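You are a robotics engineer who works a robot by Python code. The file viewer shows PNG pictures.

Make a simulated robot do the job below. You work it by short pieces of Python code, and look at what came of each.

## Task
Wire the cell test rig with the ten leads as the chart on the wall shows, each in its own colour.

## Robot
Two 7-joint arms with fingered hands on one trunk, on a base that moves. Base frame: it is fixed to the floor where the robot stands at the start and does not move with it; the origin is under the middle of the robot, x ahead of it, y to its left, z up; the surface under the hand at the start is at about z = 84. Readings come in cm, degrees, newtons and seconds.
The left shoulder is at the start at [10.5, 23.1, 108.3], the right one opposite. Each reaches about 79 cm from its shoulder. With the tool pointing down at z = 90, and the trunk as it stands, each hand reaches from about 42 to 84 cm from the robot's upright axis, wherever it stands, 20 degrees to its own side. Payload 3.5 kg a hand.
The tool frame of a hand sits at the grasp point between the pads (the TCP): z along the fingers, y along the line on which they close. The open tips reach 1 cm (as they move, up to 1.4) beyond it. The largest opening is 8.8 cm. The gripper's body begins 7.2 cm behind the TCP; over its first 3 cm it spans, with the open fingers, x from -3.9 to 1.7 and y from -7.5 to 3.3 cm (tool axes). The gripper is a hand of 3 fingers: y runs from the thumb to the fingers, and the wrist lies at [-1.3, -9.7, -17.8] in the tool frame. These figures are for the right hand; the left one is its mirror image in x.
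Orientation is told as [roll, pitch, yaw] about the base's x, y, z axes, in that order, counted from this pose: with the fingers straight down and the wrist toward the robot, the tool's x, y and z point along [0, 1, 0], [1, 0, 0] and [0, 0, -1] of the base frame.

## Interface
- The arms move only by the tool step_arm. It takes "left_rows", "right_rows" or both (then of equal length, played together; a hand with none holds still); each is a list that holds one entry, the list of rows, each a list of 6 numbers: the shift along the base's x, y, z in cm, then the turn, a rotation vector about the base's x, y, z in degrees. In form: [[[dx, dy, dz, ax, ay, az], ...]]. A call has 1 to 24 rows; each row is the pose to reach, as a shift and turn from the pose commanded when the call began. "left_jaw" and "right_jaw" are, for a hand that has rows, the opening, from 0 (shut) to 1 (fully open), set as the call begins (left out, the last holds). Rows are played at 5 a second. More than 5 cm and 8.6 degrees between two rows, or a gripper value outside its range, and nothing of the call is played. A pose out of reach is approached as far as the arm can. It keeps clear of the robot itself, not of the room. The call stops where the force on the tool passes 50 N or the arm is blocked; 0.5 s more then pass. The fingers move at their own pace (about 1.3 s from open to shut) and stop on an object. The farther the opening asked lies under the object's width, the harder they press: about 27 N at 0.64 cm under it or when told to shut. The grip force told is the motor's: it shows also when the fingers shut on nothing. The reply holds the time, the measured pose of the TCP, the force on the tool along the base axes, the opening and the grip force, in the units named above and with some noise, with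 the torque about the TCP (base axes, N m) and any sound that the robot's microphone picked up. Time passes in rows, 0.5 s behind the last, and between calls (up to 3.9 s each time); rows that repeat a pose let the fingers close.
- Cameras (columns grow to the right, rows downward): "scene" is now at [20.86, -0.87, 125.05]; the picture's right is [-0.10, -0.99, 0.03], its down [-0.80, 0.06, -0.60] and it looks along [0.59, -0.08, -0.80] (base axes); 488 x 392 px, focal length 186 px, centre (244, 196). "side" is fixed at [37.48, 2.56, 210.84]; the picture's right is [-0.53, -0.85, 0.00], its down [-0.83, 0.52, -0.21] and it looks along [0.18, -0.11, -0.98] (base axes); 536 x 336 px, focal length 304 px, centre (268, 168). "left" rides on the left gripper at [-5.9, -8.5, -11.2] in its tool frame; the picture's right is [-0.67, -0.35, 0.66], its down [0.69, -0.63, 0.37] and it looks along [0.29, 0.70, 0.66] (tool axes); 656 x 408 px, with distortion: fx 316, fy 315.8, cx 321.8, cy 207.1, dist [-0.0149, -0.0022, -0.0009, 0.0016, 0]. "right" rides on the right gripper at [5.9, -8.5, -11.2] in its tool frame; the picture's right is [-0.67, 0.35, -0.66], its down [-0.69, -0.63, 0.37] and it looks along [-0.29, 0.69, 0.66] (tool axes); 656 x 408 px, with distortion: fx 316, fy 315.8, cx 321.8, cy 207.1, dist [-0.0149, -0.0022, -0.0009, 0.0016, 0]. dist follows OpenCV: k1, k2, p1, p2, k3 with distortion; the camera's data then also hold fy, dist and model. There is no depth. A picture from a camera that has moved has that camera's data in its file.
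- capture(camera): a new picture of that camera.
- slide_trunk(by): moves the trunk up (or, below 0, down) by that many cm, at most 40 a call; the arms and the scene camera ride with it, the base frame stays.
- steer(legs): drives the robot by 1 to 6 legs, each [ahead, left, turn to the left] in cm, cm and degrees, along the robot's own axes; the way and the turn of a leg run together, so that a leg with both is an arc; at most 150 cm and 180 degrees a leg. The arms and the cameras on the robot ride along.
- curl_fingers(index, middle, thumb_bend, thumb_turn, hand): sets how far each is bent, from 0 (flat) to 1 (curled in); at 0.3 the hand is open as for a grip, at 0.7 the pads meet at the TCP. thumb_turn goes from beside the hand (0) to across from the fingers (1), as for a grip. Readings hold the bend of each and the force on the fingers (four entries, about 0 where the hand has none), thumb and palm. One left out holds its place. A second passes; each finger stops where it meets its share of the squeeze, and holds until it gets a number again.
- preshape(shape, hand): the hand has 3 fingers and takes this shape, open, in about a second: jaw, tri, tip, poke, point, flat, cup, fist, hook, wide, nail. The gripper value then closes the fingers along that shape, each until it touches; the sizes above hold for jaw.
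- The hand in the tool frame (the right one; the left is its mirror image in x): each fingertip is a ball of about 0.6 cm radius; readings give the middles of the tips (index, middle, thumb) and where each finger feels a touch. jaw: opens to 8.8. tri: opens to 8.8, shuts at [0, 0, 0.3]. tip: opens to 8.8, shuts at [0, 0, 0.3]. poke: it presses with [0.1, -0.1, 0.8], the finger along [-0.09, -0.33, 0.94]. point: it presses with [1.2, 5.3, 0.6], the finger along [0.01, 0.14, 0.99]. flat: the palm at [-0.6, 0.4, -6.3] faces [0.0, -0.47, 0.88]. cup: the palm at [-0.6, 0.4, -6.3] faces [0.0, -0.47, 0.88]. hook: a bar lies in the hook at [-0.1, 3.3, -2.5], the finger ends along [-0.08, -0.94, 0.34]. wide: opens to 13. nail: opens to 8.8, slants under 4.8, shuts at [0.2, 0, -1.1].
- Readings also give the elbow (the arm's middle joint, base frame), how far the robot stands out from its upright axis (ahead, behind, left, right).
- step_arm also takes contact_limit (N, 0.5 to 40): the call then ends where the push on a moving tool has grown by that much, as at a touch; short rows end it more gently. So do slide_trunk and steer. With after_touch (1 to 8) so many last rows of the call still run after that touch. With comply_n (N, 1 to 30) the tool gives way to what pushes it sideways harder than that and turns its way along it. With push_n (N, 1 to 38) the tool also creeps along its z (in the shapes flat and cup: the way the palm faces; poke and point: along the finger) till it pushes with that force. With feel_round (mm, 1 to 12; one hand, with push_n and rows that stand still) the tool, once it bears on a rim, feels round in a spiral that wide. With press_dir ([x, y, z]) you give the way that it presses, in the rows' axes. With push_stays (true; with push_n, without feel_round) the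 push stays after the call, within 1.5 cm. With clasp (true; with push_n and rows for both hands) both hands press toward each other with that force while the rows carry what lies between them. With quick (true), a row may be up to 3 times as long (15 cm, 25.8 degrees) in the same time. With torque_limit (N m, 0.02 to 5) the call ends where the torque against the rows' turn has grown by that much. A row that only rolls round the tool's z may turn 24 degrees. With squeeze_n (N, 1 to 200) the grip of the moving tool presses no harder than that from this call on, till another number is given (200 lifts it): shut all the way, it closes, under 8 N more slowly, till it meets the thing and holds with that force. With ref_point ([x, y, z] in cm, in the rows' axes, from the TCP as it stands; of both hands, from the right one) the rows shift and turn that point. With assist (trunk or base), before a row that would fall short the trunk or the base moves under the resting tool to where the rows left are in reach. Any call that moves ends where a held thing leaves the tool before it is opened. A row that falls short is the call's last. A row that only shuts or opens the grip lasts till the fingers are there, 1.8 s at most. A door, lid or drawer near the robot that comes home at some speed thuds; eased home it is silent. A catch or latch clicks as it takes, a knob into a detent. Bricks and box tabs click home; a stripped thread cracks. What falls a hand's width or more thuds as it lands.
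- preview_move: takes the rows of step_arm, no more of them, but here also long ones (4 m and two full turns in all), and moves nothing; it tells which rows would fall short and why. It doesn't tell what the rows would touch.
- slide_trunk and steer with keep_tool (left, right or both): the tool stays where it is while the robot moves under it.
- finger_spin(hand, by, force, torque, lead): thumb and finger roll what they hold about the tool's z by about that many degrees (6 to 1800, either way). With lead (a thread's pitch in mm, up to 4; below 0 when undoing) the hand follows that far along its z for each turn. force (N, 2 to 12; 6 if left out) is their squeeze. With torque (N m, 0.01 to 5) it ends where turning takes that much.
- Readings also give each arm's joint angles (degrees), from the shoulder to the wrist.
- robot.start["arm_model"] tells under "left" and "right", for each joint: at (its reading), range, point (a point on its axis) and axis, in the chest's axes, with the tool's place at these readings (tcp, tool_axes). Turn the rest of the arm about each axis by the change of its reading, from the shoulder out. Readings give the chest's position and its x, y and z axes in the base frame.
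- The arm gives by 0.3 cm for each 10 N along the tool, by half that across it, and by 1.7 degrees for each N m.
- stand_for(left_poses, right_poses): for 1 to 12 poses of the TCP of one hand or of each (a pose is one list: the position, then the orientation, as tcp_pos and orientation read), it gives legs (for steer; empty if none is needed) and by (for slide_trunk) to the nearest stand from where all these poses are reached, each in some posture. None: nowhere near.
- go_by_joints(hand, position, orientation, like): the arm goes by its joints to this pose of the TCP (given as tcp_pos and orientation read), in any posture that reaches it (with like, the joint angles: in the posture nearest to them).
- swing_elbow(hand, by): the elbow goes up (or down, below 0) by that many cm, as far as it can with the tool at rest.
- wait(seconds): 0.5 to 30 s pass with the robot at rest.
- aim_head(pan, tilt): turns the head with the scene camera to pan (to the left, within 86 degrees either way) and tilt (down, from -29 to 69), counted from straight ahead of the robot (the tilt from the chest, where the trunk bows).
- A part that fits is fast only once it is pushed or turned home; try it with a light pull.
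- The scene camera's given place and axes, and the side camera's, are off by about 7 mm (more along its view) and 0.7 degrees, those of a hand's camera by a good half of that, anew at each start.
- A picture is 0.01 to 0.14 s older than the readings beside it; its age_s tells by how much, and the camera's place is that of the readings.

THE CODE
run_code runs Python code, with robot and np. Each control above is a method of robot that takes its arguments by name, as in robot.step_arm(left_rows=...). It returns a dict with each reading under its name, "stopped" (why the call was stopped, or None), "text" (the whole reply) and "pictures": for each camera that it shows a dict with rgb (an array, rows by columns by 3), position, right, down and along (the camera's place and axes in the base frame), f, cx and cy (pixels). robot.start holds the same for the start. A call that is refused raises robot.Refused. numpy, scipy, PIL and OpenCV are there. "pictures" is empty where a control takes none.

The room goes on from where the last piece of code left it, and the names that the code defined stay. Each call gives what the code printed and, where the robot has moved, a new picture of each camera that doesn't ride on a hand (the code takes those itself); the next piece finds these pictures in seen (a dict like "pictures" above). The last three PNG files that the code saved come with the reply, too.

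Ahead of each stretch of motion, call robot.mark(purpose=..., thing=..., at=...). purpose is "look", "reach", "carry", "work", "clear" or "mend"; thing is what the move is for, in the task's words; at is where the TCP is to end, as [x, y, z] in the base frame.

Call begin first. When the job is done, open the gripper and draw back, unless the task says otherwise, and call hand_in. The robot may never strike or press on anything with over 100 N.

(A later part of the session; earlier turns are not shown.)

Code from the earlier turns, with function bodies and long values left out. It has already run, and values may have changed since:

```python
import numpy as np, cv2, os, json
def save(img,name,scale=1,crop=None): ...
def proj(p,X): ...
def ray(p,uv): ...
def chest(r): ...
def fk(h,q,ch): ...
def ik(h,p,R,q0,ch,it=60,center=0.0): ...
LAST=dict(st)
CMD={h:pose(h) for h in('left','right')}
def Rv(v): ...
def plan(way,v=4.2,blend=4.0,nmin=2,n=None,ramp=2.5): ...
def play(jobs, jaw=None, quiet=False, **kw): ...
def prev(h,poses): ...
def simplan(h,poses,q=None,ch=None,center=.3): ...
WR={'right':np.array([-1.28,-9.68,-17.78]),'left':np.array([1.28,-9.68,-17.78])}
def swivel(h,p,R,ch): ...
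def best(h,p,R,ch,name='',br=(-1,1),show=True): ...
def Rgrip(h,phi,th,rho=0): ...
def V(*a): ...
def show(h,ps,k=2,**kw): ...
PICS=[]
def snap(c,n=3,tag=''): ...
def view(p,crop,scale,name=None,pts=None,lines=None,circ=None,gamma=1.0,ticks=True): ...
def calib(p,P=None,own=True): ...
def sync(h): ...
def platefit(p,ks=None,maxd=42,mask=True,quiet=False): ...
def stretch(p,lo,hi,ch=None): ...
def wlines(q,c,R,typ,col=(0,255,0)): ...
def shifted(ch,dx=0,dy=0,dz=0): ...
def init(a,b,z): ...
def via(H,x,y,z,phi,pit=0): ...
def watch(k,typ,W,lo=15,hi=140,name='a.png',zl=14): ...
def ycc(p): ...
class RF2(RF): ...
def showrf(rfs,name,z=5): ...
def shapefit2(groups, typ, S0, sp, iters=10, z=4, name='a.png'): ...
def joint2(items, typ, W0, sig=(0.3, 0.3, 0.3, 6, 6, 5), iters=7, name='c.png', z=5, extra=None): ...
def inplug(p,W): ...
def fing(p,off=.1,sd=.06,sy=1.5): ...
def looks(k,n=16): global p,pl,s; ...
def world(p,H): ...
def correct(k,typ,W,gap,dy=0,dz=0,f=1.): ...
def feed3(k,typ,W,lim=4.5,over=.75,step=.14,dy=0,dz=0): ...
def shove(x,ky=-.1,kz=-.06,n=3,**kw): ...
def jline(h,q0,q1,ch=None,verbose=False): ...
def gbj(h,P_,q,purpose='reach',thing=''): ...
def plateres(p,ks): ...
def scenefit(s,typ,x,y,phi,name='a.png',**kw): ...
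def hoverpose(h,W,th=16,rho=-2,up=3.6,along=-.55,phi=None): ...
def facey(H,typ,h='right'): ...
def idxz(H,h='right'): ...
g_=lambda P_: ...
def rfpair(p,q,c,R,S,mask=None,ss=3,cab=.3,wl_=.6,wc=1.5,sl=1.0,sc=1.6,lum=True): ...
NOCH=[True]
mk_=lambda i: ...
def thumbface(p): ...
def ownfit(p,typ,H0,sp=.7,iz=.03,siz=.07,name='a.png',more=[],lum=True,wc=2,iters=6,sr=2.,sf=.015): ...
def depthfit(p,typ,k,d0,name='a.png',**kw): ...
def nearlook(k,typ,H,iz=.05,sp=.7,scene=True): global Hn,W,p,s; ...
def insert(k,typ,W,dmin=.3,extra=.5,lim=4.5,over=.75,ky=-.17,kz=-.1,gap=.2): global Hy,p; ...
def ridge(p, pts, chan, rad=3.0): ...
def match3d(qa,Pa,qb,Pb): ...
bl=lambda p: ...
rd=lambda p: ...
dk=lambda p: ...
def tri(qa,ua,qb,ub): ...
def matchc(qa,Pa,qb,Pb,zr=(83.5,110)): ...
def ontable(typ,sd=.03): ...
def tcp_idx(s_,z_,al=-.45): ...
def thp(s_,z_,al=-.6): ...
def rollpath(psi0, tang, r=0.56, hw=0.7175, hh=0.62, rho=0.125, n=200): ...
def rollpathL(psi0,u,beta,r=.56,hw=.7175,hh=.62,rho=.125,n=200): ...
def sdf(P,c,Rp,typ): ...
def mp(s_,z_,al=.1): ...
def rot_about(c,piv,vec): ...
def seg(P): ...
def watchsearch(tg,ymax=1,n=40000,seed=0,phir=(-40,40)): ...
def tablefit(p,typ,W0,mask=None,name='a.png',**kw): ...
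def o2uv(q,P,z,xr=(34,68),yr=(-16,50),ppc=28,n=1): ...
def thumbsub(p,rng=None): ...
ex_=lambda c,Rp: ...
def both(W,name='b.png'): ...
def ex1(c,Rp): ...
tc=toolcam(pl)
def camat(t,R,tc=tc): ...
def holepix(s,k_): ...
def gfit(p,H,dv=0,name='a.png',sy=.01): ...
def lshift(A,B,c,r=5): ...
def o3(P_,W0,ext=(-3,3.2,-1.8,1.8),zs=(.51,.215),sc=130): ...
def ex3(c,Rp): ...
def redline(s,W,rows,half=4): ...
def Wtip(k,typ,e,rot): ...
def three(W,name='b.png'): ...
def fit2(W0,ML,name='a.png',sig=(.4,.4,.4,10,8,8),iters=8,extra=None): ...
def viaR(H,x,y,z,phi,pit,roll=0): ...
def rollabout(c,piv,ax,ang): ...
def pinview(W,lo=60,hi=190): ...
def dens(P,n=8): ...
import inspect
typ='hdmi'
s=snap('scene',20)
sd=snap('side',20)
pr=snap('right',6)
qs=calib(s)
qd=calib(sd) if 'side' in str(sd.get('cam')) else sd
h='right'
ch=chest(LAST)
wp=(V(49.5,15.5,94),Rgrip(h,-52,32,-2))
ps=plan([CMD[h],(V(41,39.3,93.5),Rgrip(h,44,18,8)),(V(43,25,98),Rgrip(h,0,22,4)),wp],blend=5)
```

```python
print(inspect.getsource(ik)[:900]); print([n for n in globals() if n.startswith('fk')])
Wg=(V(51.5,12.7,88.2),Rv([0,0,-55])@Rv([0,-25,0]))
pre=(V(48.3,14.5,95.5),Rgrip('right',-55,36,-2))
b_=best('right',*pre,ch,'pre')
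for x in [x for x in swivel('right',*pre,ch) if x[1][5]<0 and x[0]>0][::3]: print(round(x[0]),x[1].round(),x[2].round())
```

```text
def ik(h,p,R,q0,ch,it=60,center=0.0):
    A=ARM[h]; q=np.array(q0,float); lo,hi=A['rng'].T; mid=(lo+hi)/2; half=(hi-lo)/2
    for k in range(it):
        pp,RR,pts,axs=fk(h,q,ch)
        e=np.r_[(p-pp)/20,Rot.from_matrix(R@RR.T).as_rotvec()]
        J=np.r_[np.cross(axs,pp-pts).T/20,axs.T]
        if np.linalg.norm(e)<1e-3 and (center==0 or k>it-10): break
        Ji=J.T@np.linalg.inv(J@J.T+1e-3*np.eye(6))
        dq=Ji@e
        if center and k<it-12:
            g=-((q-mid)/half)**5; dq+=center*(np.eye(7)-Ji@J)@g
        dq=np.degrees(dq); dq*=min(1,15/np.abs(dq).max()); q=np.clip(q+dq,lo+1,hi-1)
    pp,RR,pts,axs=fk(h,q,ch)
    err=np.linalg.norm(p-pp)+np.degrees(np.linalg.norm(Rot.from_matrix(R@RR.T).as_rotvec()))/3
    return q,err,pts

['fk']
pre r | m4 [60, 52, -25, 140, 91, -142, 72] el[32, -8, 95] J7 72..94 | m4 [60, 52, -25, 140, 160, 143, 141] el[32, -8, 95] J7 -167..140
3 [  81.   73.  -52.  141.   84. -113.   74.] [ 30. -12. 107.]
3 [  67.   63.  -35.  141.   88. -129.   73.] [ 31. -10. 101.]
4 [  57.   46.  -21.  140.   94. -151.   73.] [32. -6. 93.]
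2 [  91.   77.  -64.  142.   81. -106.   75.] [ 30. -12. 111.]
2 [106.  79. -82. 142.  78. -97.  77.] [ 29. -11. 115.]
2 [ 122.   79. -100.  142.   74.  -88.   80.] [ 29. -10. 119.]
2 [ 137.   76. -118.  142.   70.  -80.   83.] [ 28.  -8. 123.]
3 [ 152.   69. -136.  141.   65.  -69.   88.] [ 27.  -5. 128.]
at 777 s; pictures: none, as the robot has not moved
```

```python
def sweep(h,qa,qb,n=11):
    for t in np.linspace(0,1,n):
        q=qa*(1-t)+qb*t; pp,RR,pts,axs=fk(h,q,ch); cam_=pp+RR@V(5.9 if h=='right' else -5.9,-8.5,-11.2)
        print('%.1f'%t,'tcp',pp.round(0),'cam',cam_.round(0),'wr',pts[5].round(0),'el',pts[3].round(0))
st=(V(41.3,38.5,95),Rgrip('right',40,18,8))
qa=simplan('right',plan([CMD['right'],st]))[-1][0]; print(qa.round())
pre=(V(50.5,13,94),Rgrip('right',-55,32,-2))
o=[x for x in swivel('right',*pre,ch) if x[1][5]<0 and x[0]>0]
for x in o[::2]: print(round(x[0]),x[1].round(),x[2].round())
qb=min(o,key=lambda x:abs(x[2][2]-108))[1]
sweep('right',qa,qb)
```

```text
[110.  48. -76. 112. -84.  65. 109.]
7 [ 78.  77. -53. 137.  78. -99.  65.] [ 29. -13. 108.]
8 [  69.   72.  -41.  136.   80. -107.   63.] [ 29. -13. 104.]
8 [  61.   64.  -30.  136.   82. -117.   61.] [ 29. -12.  99.]
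9 [  55.   53.  -20.  135.   84. -130.   59.] [30. -9. 94.]
9 [  51.   40.  -12.  135.   85. -144.   57.] [30. -5. 89.]
6 [  49.   26.   -4.  135.   86. -158.   54.] [30.  1. 85.]
7 [  53.  -16.   18.  135.   42. -153.   -0.] [27. 22. 84.]
7 [ 88.  80. -65. 137.  76. -93.  67.] [ 28. -13. 111.]
7 [ 98.  82. -77. 137.  74. -87.  68.] [ 28. -13. 113.]
7 [109.  83. -89. 137.  72. -82.  70.] [ 28. -12. 116.]
7 [ 119.   82. -101.  137.   70.  -78.   72.] [ 28. -12. 118.]
7 [ 129.   81. -114.  137.   67.  -73.   75.] [ 27. -10. 121.]
7 [ 139.   77. -126.  137.   64.  -67.   78.] [ 27.  -9. 123.]
8 [ 149.   72. -137.  136.   60.  -60.   82.] [ 27.  -7. 126.]
0.0 tcp [41. 38. 95.] cam [ 39.  27. 105.] wr [ 43.  30. 113.] el [ 39.   2. 114.]
0.1 tcp [39. 42. 98.] cam [ 38.  28. 104.] wr [ 43.  28. 113.] el [ 38.  -0. 113.]
0.2 tcp [ 39.  44. 102.] cam [ 37.  29. 105.] wr [ 42.  27. 113.] el [ 38.  -2. 112.]
0.3 tcp [ 41.  44. 106.] cam [ 37.  29. 105.] wr [ 42.  25. 112.] el [ 37.  -3. 111.]
0.4 tcp [ 44.  43. 109.] cam [ 37.  30. 106.] wr [ 42.  23. 112.] el [ 36.  -5. 110.]
0.5 tcp [ 49.  40. 110.] cam [ 38.  29. 107.] wr [ 41.  21. 111.] el [ 35.  -7. 110.]
0.6 tcp [ 53.  36. 109.] cam [ 40.  28. 106.] wr [ 41.  20. 111.] el [ 34.  -8. 109.]
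0.7 tcp [ 55.  31. 106.] cam [ 41.  26. 105.] wr [ 40.  18. 111.] el [ 33. -10. 108.]
0.8 tcp [ 56.  25. 102.] cam [ 41.  24. 104.] wr [ 39.  17. 110.] el [ 31. -11. 108.]
0.9 tcp [54. 19. 97.] cam [ 39.  21. 102.] wr [ 38.  15. 110.] el [ 30. -12. 108.]
1.0 tcp [51. 13. 94.] cam [ 37.  17. 100.] wr [ 37.  14. 109.] el [ 29. -13. 108.]
at 777 s; pictures: none, as the robot has not moved
```

```python
for pre in [(V(48.5,10,95.5),Rgrip('right',-45,20,-2)),(V(48,7,96),Rgrip('right',-35,18,-2))]:
    o=[x for x in swivel('right',*pre,ch) if x[1][5]<0 and x[0]>0]
    xb=min(o,key=lambda x:abs(x[2][2]-107)); qb=xb[1]; print(xb[0],qb.round())
    sweep('right',qa,qb)
    q_=camat(*pre); print('plug px',proj(q_,Wg[0]),np.linalg.norm(q_['position']-Wg[0]))
print(tc['position'])
```

```text
11.033102920421925 [ 57.  88. -26. 133.  94. -78.  36.]
0.0 tcp [41. 38. 95.] cam [ 39.  27. 105.] wr [ 43.  30. 113.] el [ 39.   2. 114.]
0.1 tcp [39. 41. 99.] cam [ 39.  27. 105.] wr [ 43.  27. 113.] el [ 38.  -1. 113.]
0.2 tcp [ 40.  42. 104.] cam [ 38.  27. 105.] wr [ 44.  25. 113.] el [ 37.  -3. 111.]
0.3 tcp [ 42.  41. 108.] cam [ 38.  27. 106.] wr [ 44.  22. 113.] el [ 36.  -6. 109.]
0.4 tcp [ 46.  39. 112.] cam [ 39.  26. 108.] wr [ 43.  19. 113.] el [ 34.  -8. 108.]
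0.5 tcp [ 51.  35. 113.] cam [ 40.  25. 108.] wr [ 43.  16. 113.] el [ 32. -10. 107.]
0.6 tcp [ 54.  30. 112.] cam [ 41.  22. 108.] wr [ 42.  14. 112.] el [ 30. -12. 107.]
0.7 tcp [ 56.  25. 108.] cam [ 42.  20. 107.] wr [ 41.  11. 112.] el [ 28. -14. 106.]
0.8 tcp [ 56.  19. 104.] cam [ 41.  17. 106.] wr [ 40.   9. 112.] el [ 26. -15. 106.]
0.9 tcp [53. 14. 99.] cam [ 39.  14. 104.] wr [ 39.   8. 112.] el [ 24. -16. 107.]
1.0 tcp [49. 10. 96.] cam [ 36.  10. 104.] wr [ 38.   6. 112.] el [ 22. -17. 108.]
plug px [[241.32 233.53]] 21.692991773020868
16.926852672357626 [ 40.  92. -10. 127. 107. -69.  10.]
0.0 tcp [41. 38. 95.] cam [ 39.  27. 105.] wr [ 43.  30. 113.] el [ 39.   2. 114.]
0.1 tcp [40. 41. 99.] cam [ 39.  27. 105.] wr [ 44.  27. 113.] el [ 38.  -1. 112.]
0.2 tcp [ 41.  41. 104.] cam [ 39.  26. 105.] wr [ 44.  23. 113.] el [ 37.  -4. 110.]
0.3 tcp [ 44.  40. 109.] cam [ 40.  25. 106.] wr [ 45.  20. 113.] el [ 35.  -7. 108.]
0.4 tcp [ 49.  36. 113.] cam [ 41.  24. 107.] wr [ 45.  16. 112.] el [ 33.  -9. 106.]
0.5 tcp [ 53.  31. 113.] cam [ 43.  21. 108.] wr [ 45.  12. 112.] el [ 31. -12. 105.]
0.6 tcp [ 57.  25. 112.] cam [ 44.  18. 108.] wr [ 44.   9. 112.] el [ 28. -14. 105.]
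0.7 tcp [ 58.  19. 108.] cam [ 44.  15. 107.] wr [ 43.   6. 112.] el [ 25. -15. 105.]
0.8 tcp [ 57.  14. 103.] cam [ 42.  11. 105.] wr [ 41.   4. 112.] el [ 23. -17. 105.]
0.9 tcp [53. 10. 99.] cam [ 39.   8. 104.] wr [ 40.   2. 112.] el [ 20. -18. 106.]
1.0 tcp [48.  7. 96.] cam [ 36.   5. 105.] wr [ 39.   1. 113.] el [ 18. -18. 108.]
plug px [[251.96 205.83]] 23.474036612923072
[  6.02  -7.77 -10.93]
at 777 s; pictures: none, as the robot has not moved
```

```python
h='right'
robot.mark(purpose='clear',thing='grey lead',at=[41.3,38.5,95])
c=CMD[h]
ps=[c]+plan([c,(c[0]+V(0,0,3),c[1]),st],v=3.5,blend=2)
r=play({h:ps},jaw={h:.36})
s=snap('scene',20); sd=snap('side',20); pr=snap('right',6)
view(s,(200,195,400,305),8,'a.png',gamma=1.2)
view(sd,(140,180,275,300),10,'b.png',gamma=.8)
save(pr,'c.png',2)
```

```text
right tcp [41.28, 38.38, 94.92] [-18.1, 7.8, 129.9] F [-0.9, -0.4, -0.4] M [0.02, 0.01, 0.01] w 2.94 g 0.1 ff [0.0, 0.1, 0.0, 0.0, 0.0, 0.0]
   q [115.0, 49.5, -82.0, 113.4, -79.0, 58.9, 109.7] elbow [38.03, 1.57, 116.67] tips [[0.48, 2.23, 0.44], [-0.98, 2.26, 0.28], [-0.01, -2.23, 0.28]]
   stopped: None | clock: 780.0 | right joints allow a turn about the tool's z of: [30.0, -360.0]
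at 780 s; pictures: scene, side, a.png, b.png, c.png
```

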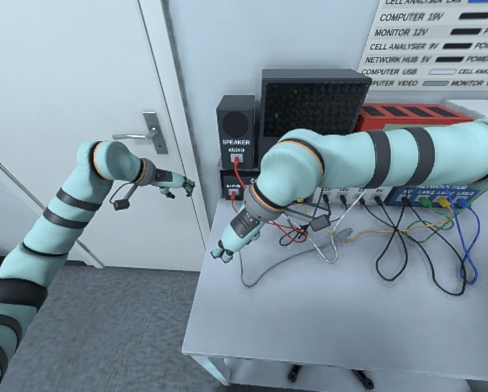

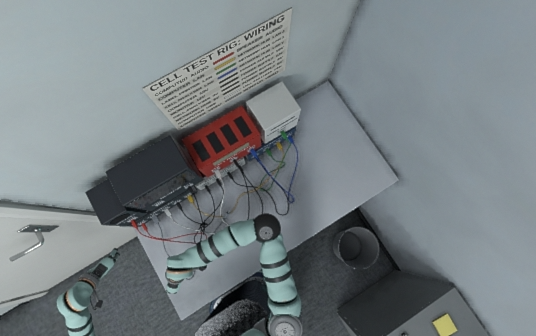

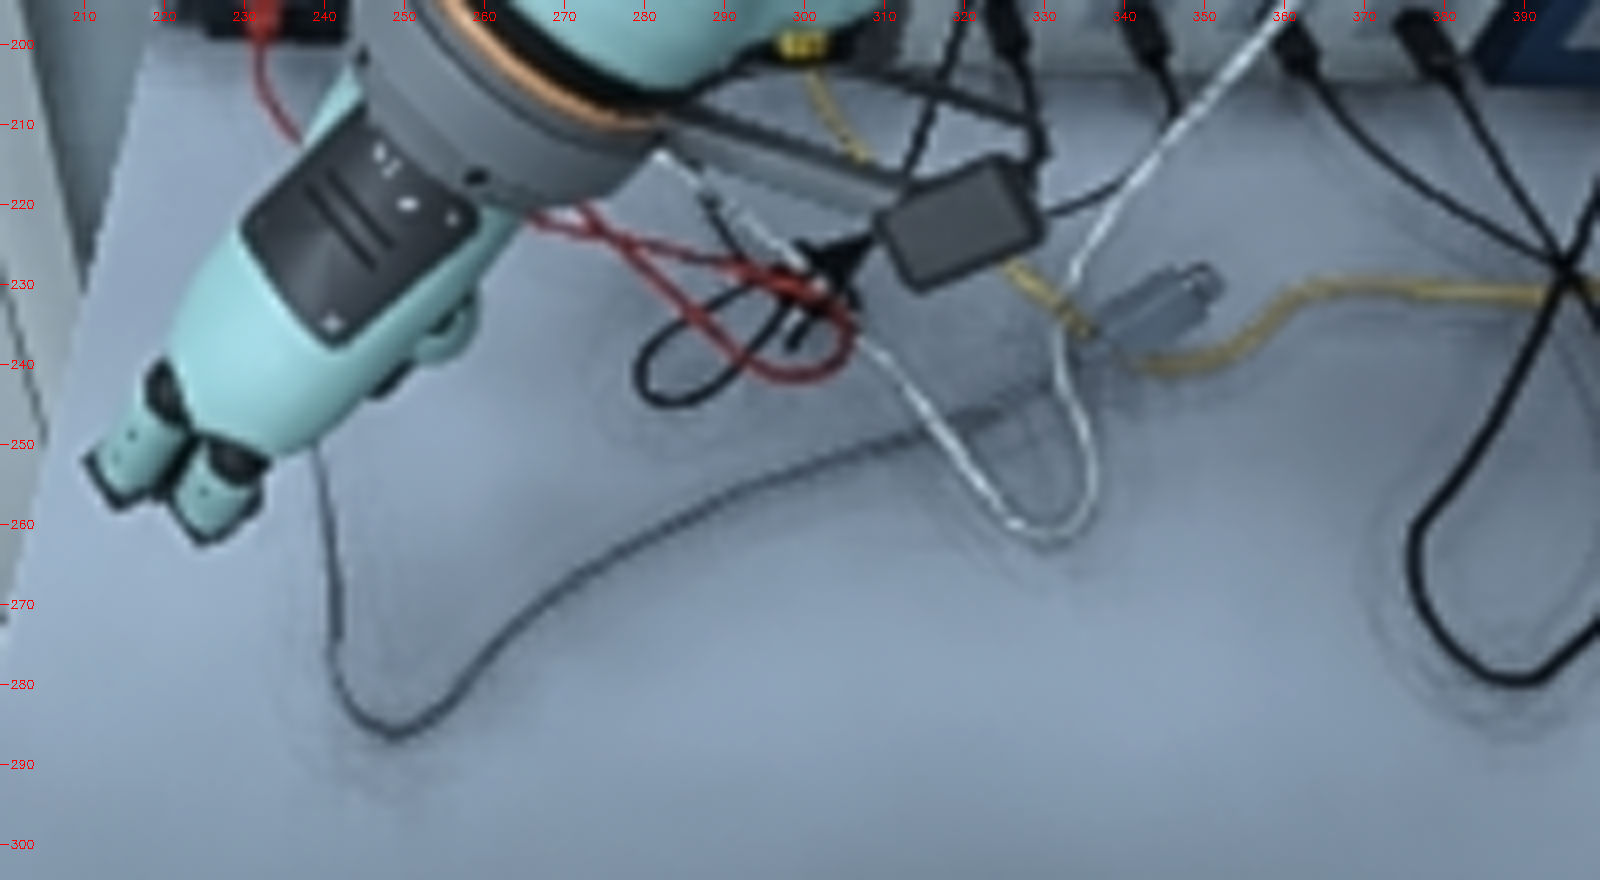

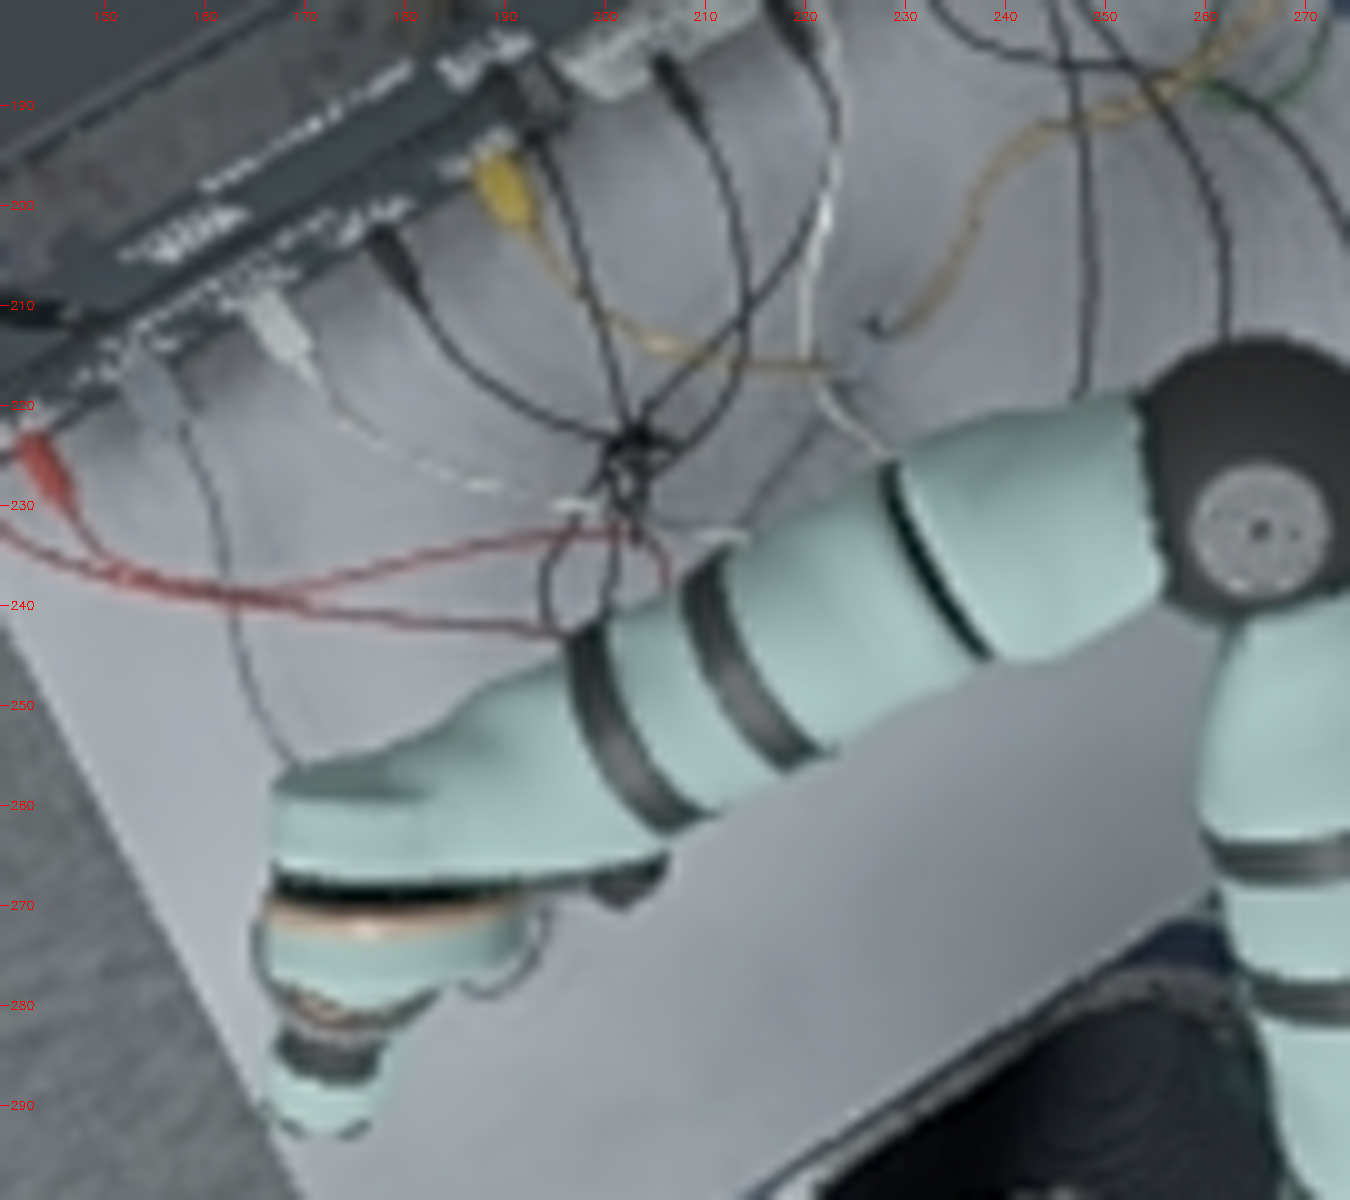

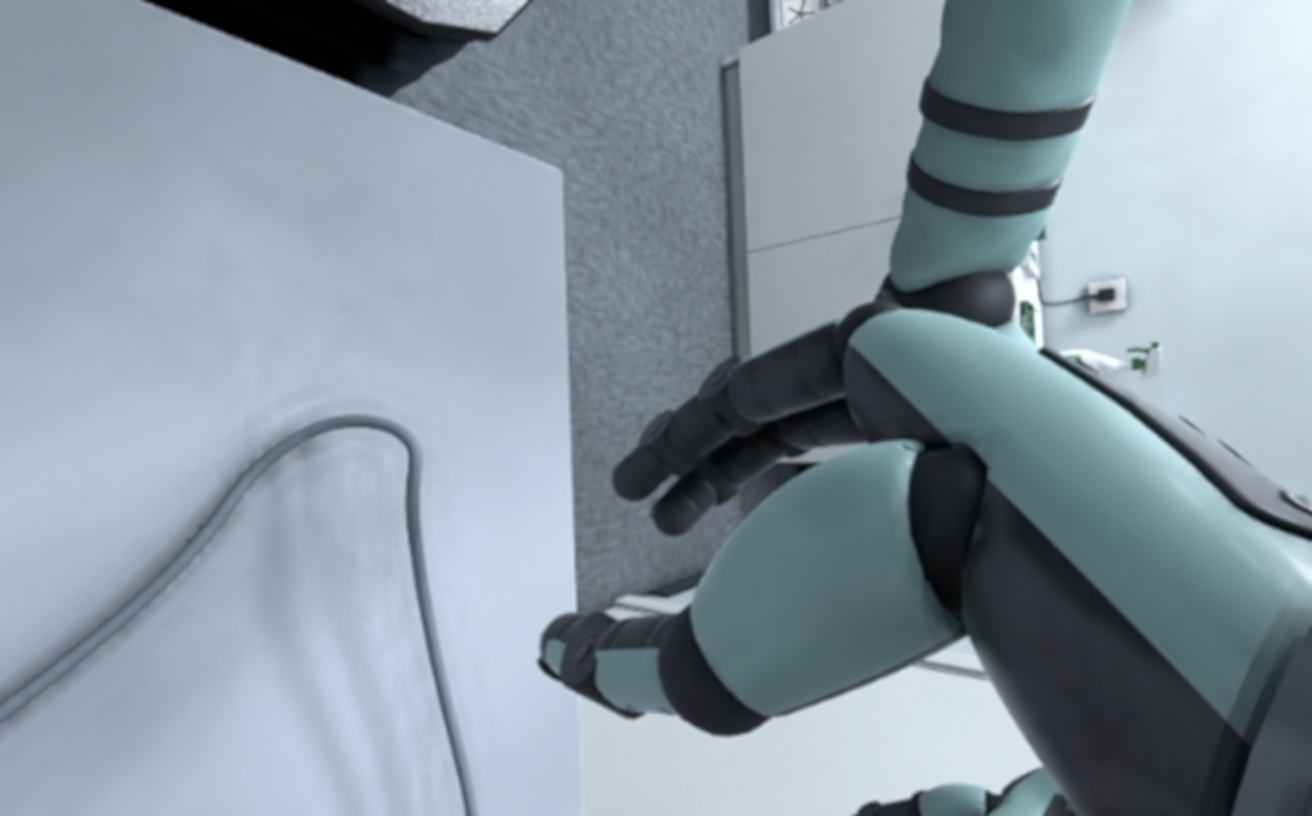

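```python
s=snap('scene',40); sd=snap('side',40)
try: platefit(s,maxd=90,mask=False,quiet=True)
except Exception as e: print('nofit',e)
a=view(stretch(s,40,170),(325,218,365,250),24); b=view(stretch(sd,60,170),(212,198,242,230),24)
save(np.hstack([a,b]),'a.png')
qs=calib(s); qd=calib(sd)
```

```text
at 780 s; pictures: a.png
```

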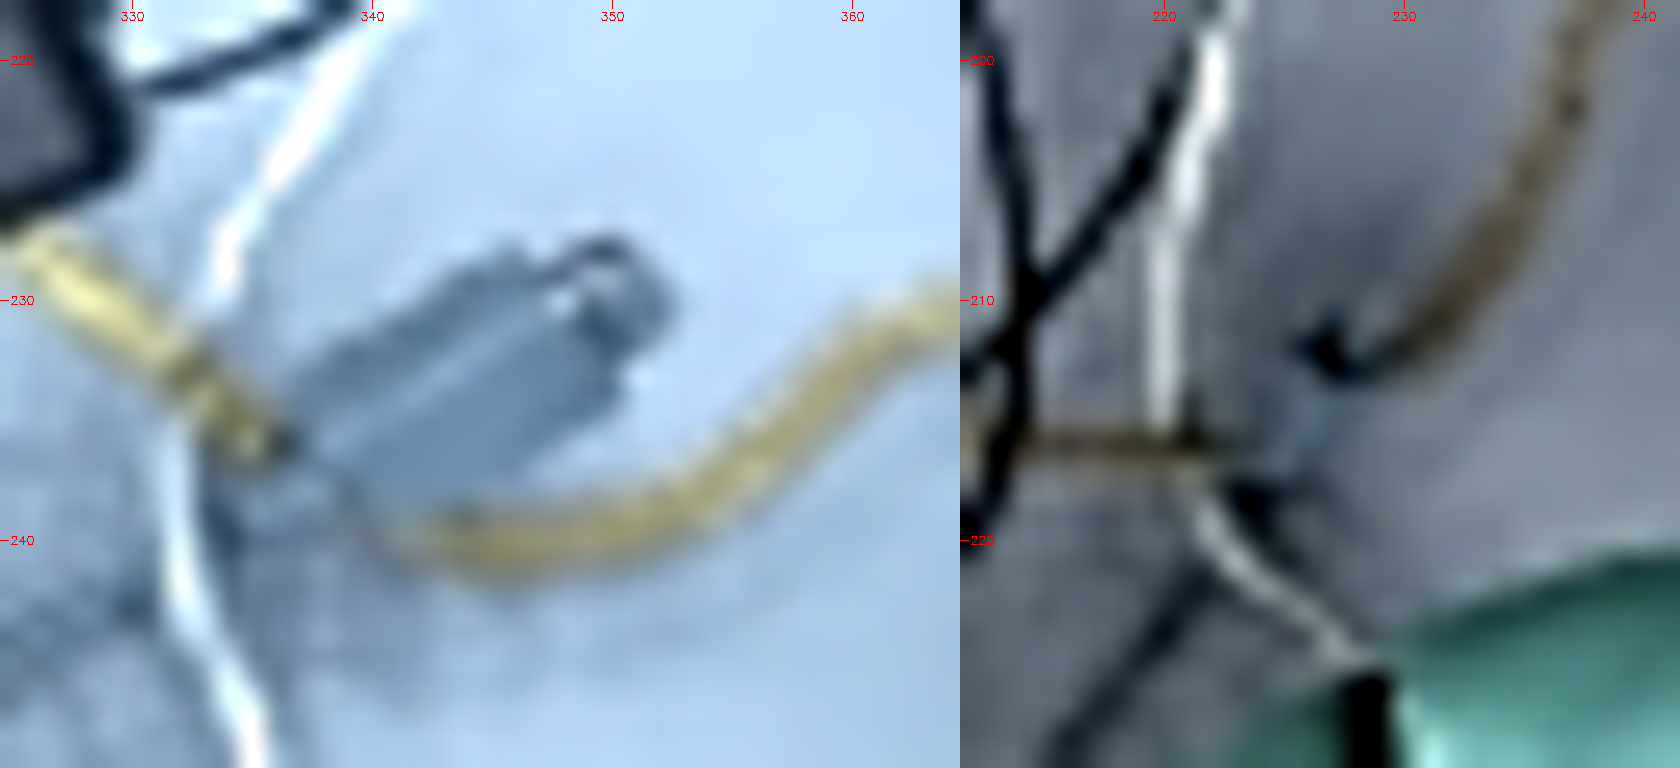

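```python
print('front',tri(qs,(347.8,231.0),qd,(227.3,212.3)),'rear',tri(qs,(338.2,236.5),qd,(224.0,217.7)))
ims=[]
for roll in (45,70,95):
    Wg=(V(51.7,12.7,87.6),Rv([0,0,-63])@Rv([0,-20,0])@Rv([roll,0,0]))
    u=proj(qs,Wg[0])[0]; X=qs['position']+ray(qs,(343,233.7))[0]*np.linalg.norm(Wg[0]-qs['position']); Wg=(X,Wg[1])
    ims.append(np.hstack([view(stretch(s,40,170),(330,222,360,244),22,lines=wlines(qs,*Wg,typ)),view(stretch(sd,60,170),(214,204,236,226),22,lines=wlines(qd,*Wg,typ))]))
print(Wg[0]); save(np.vstack(ims),'a.png')
```

```text
front (array([51.8, 11.4, 88.6]), np.float64(0.18)) rear (array([50.8, 13.7, 87.5]), np.float64(0.14))
[51.54 12.31 87.7 ]
at 780 s; pictures: a.png
```

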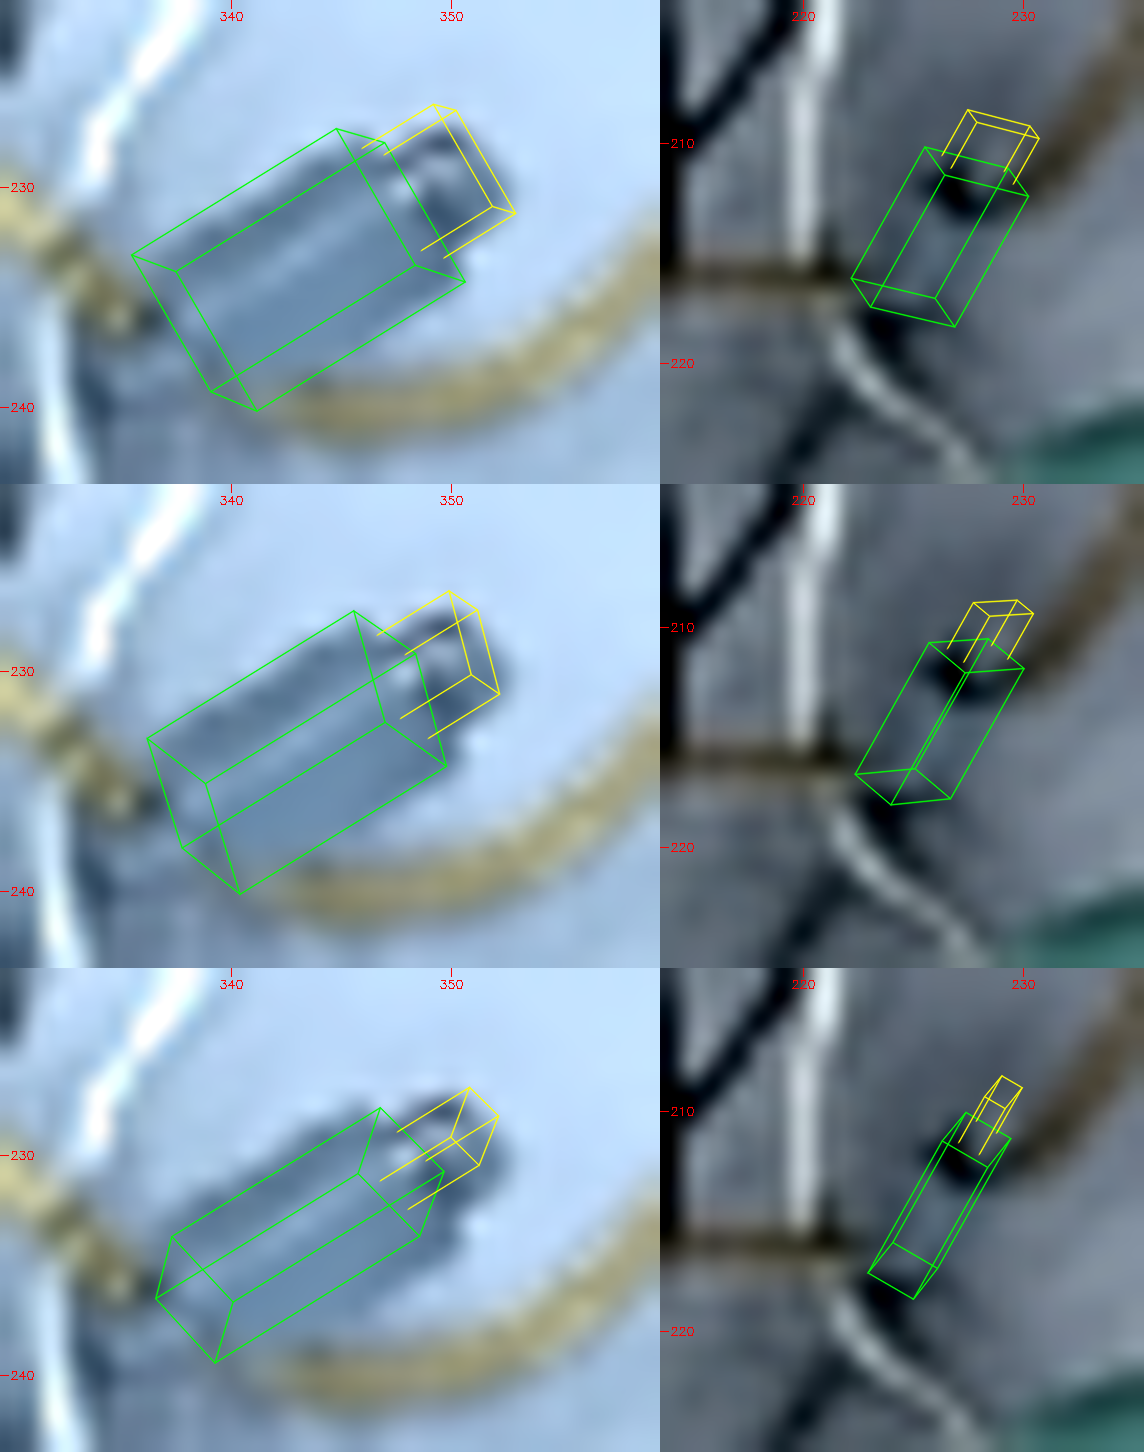

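```python
ch=chest(LAST)
print(Rgrip('right',0,0,20)[:,1])
for phi,th,rho in [(-63,0,20),(-63,10,20),(-63,-10,20),(-50,0,20),(-50,10,15)]:
    R_=Rgrip('right',phi,th,rho); best('right',V(51.5,12.4,88),R_,ch,'phi %d th %d rho %d'%(phi,th,rho)); print('   wr',(V(51.5,12.4,88)+R_@WR['right']).round(1),'cam',(V(51.5,12.4,88)+R_@V(5.9,-8.5,-11.2)).round(1))
for P_,phi,th,rho in [((42,14,86),-20,10,50),((42,20,86),0,10,50),((42,20,86),-30,10,50),((42,20,86),-30,10,-30)]:
    R_=Rgrip('right',phi,th,rho); best('right',V(*P_),R_,ch,'lay phi %d th %d rho %d'%(phi,th,rho)); print('   wr',(V(*P_)+R_@WR['right']).round(1),'cam',(V(*P_)+R_@V(5.9,-8.5,-11.2)).round(1))
```

```text
[ 0.    0.94 -0.34]
phi -63 th 0 rho 20 r | m36 [60, 54, -25, 108, 111, -125, 66] el[31, -9, 96] J7 28..69 | m7 [62, 59, -31, 108, -149, 118, 165] el[31, -10, 98] J7 -171..169
   wr [ 49.4   9.9 108. ] cam [ 45.1  15.8 101.4]
phi -63 th 10 rho 20 r | m33 [63, 56, -31, 111, 107, -127, 67] el[32, -9, 97] J7 42..69 | m13 [135, 66, -131, 112, -100, 51, -159] el[31, -5, 124] J7 -170..169
   wr [ 48.   12.7 108. ] cam [ 43.9  17.2 100.3]
phi -63 th -10 rho 20 r | m40 [59, 57, -24, 104, 115, -116, 63] el[30, -10, 97] J7 14..65 | m12 [56, 53, -19, 104, -152, 124, 159] el[30, -9, 95] J7 158..170
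   wr [ 50.6   7.1 107.6] cam [ 46.3  14.1 102.2]
phi -50 th 0 rho 20 r | m38 [60, 54, -25, 106, 113, -123, 52] el[31, -9, 96] J7 7..55 | m20 [63, 59, -30, 106, -144, 116, 152] el[31, -10, 98] J7 138..171
   wr [ 50.    9.5 108. ] cam [ 44.5  14.2 101.4]
phi -50 th 10 rho 15 r | m30 [55, 51, -20, 114, 103, -126, 50] el[30, -8, 94] J7 30..50 | m14 [61, 61, -31, 115, -150, 111, 155] el[30, -11, 98] J7 -171..170
   wr [ 46.7  10.7 107.6] cam [42.2 14.7 99.9]
lay phi -20 th 10 rho 50 r | m23 [129, 56, -120, 121, 120, -78, 26] el[35, 0, 122] J7 11..64 | m23 [93, 60, -77, 121, -136, 119, 144] el[36, -6, 109] J7 127..163
   wr [ 42.8  21.5 104.8] cam [35.5 18.7 98.9]
lay phi 0 th 10 rho 50 r | m23 [133, 45, -119, 121, 117, -72, 16] el[36, 6, 123] J7 -10..59 | m23 [97, 50, -78, 121, -139, 118, 135] el[38, -1, 108] J7 129..157
   wr [ 40.2  27.4 104.8] cam [34.2 22.2 98.9]
lay phi -30 th 10 rho 50 r | m31 [127, 46, -115, 113, 128, -81, 38] el[37, 4, 121] J7 11..76 | m21 [92, 48, -72, 113, -142, 129, 151] el[38, -1, 106] J7 134..171
   wr [ 44.1  27.3 104.8] cam [36.4 25.8 98.9]
lay phi -30 th 10 rho -30 r | m3 [16, 67, -16, 141, 64, -37, 11] el[14, -17, 93] J7 11..141 | m3 [23, 78, -26, 141, -144, 27, -169] el[16, -18, 98] J7 -168..-58
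   wr [31.8  6.  96.5] cam [29.1 13.2 90.4]
at 780 s; pictures: none, as the robot has not moved
```

```python
s0=[P_ for P_ in PICS if P_['cam']=='scene'][-1]
wh_s=[(358,198),(350,206.5),(345,212),(340,219),(336,224.5),(333.7,229),(332,236),(332.3,241),(335,247.5),(336.3,254),(334.5,260),(330,262),(325,259.5),(320,253),(315,245.5),(310,239.5)]
wh_d=[(222,182),(223,190),(222,199),(220.3,207),(220,214),(221.5,218.5),(224,221.5),(228,225)]
print('white',matchc(qs,np.array(wh_s[:9]),qd,dens(wh_d)))
ye_s=[(326,228),(330,231.5),(335,235.5),(342,239.5),(347,240.3),(353,238.3),(358,234),(364,231)]
ye_d=[(200,211),(205,214),(212,215.5),(221,216),(226,215),(231,212),(234,208),(236.5,202),(238,198),(241,194)]
print('yellow',matchc(qs,np.array(ye_s),qd,dens(ye_d)))
h='right'
Rg=Rgrip(h,-53,0,20); hov=(V(51.5,12.4,88)-Rg[:,2]*4.3,Rg)
ps=plan([CMD[h],(V(45,25,99),Rgrip(h,0,10,14)),(V(50.5,15,96),Rgrip(h,-45,2,19)),hov],blend=4)
show(h,ps,2); prev(h,ps)
```

```text
white [[[52.6, 12.5, 99.1]], [[53.8, 12.5, 95.2]], [[54.5, 12.5, 92.6]], [[54.0, 13.2, 90.5]], [[53.7, 13.7, 88.7]], [[52.7, 14.4, 88.0]], [[51.4, 14.8, 86.7]], [[50.4, 14.8, 85.9]], [[48.8, 14.4, 85.4]]]
yellow [[[53.2, 16.1, 87.6]], [[52.6, 15.1, 87.1]], [[51.9, 13.8, 86.3]], [[51.6, 11.7, 85.1]], [[51.7, 10.2, 84.7]], [[52.8, 8.1, 84.3]], [[53.5, 6.9, 85.3]], [[55.6, 4.1, 84.2]]]
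[41.4 38.  95.2] [113.  50. -80. 113. -81.  61. 110.] 0.0 el [ 38.   2. 116.] wr [ 43.  30. 114.]
[42.5 34.  96.3] [112.  56. -78. 116. -86.  65. 121.] 0.0 el [ 37.  -2. 116.] wr [ 43.  26. 115.]
[43.9 28.9 97.8] [112.  63. -76. 118. -91.  72. 132.] 0.0 el [ 35.  -5. 117.] wr [ 43.  23. 117.]
[45.4 24.3 98.8] [110.  69. -73. 118. -96.  79. 141.] 0.0 el [ 33.  -7. 117.] wr [ 43.  19. 118.]
[47.2 21.  97.8] [ 105.   71.  -70.  115. -102.   84.  150.] 0.0 el [ 32.  -9. 115.] wr [ 45.  17. 118.]
[49.  17.7 96.8] [  98.   72.  -64.  112. -109.   91.  158.] 0.0 el [ 32. -10. 113.] wr [ 47.  14. 117.]
[51.2 14.5 94.7] [  88.   71.  -55.  107. -119.  100.  163.] 0.0 el [ 32. -10. 110.] wr [ 49.  12. 115.]
[52.7 13.3 92. ] [  79.   67.  -48.  104. -127.  104.  163.] 0.0 el [ 32. -10. 106.] wr [ 51.  10. 112.]
15 rows; max step 2.73 8.0 7.99
every row is in reach
right fingertips at the last pose, as now bent (base frame): [[53.8, 14.7, 91.0], [54.7, 13.5, 91.1], [50.8, 11.8, 92.6]]
at 780 s; pictures: scene, side
```

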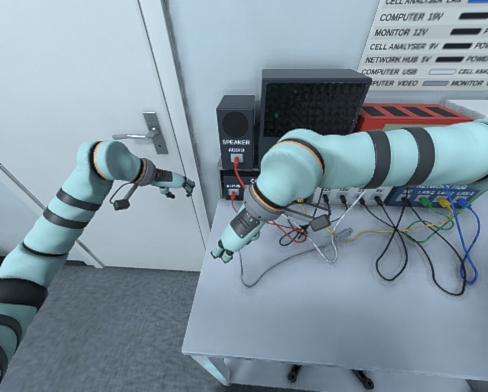

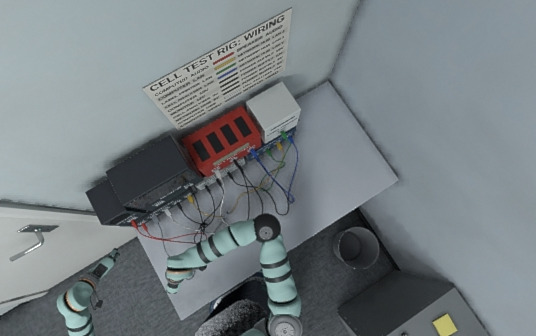

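```python
Rg=Rgrip(h,-54,0,14); hov=(V(51.2,12.3,92.0),Rg)
ps=plan([CMD[h],(V(44.5,25,98),Rgrip(h,0,10,12)),(V(49.3,14.5,95.5),Rgrip(h,-46,2,14)),hov],blend=4)
show(h,ps,3)
robot.mark(purpose='mend',thing='grey plug caught on the yellow lead',at=[51.2,12.3,92.0])
r=play({h:ps},jaw={h:.26})
pH=p=snap(h,20); s=snap('scene',20)
save(p,'a.png',2.4); view(s,(250,130,450,300),7,'b.png')
print(proj(calib(p),Wg[0]))
```

```text
[42.4 33.9 96. ] [112.  56. -78. 117. -86.  64. 122.] 0.0 el [ 37.  -2. 116.] wr [ 42.  26. 115.]
[44.2 26.4 97.7] [110.  68. -74. 120. -93.  73. 138.] 0.0 el [ 33.  -7. 116.] wr [ 43.  20. 117.]
[46.4 20.8 97. ] [ 101.   74.  -67.  119. -102.   81.  153.] 0.0 el [ 31. -10. 114.] wr [ 44.  16. 116.]
[48.8 15.7 95.8] [  84.   74.  -49.  116. -117.   95.  163.] 0.0 el [ 30. -12. 109.] wr [ 46.  11. 115.]
[51.2 12.3 92. ] [  66.   67.  -32.  111. -134.  106.  163.] 0.0 el [ 30. -12. 102.] wr [ 48.   8. 112.]
15 rows; max step 2.69 8.02 8.01
right tcp [51.09, 12.08, 92.15] [0.1, 14.1, 36.0] F [-0.5, 0.1, -0.2] M [0.0, 0.02, -0.02] w 2.33 g 0.0 ff [0.0, 0.0, 0.2, 0.0, 0.0, 0.1]
   q [77.7, 76.6, -49.6, 112.9, -119.4, 90.5, 172.4] elbow [28.45, -13.42, 107.71] tips [[0.49, 1.7, 0.37], [-0.92, 1.69, 0.22], [0.01, -1.87, 0.21]]
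   stopped: None | clock: 784.1 | right joints allow a turn about the tool's z of: [0.0, -350.0]
[[276.55 272.53]]
at 784 s; pictures: scene, side, a.png, b.png
```

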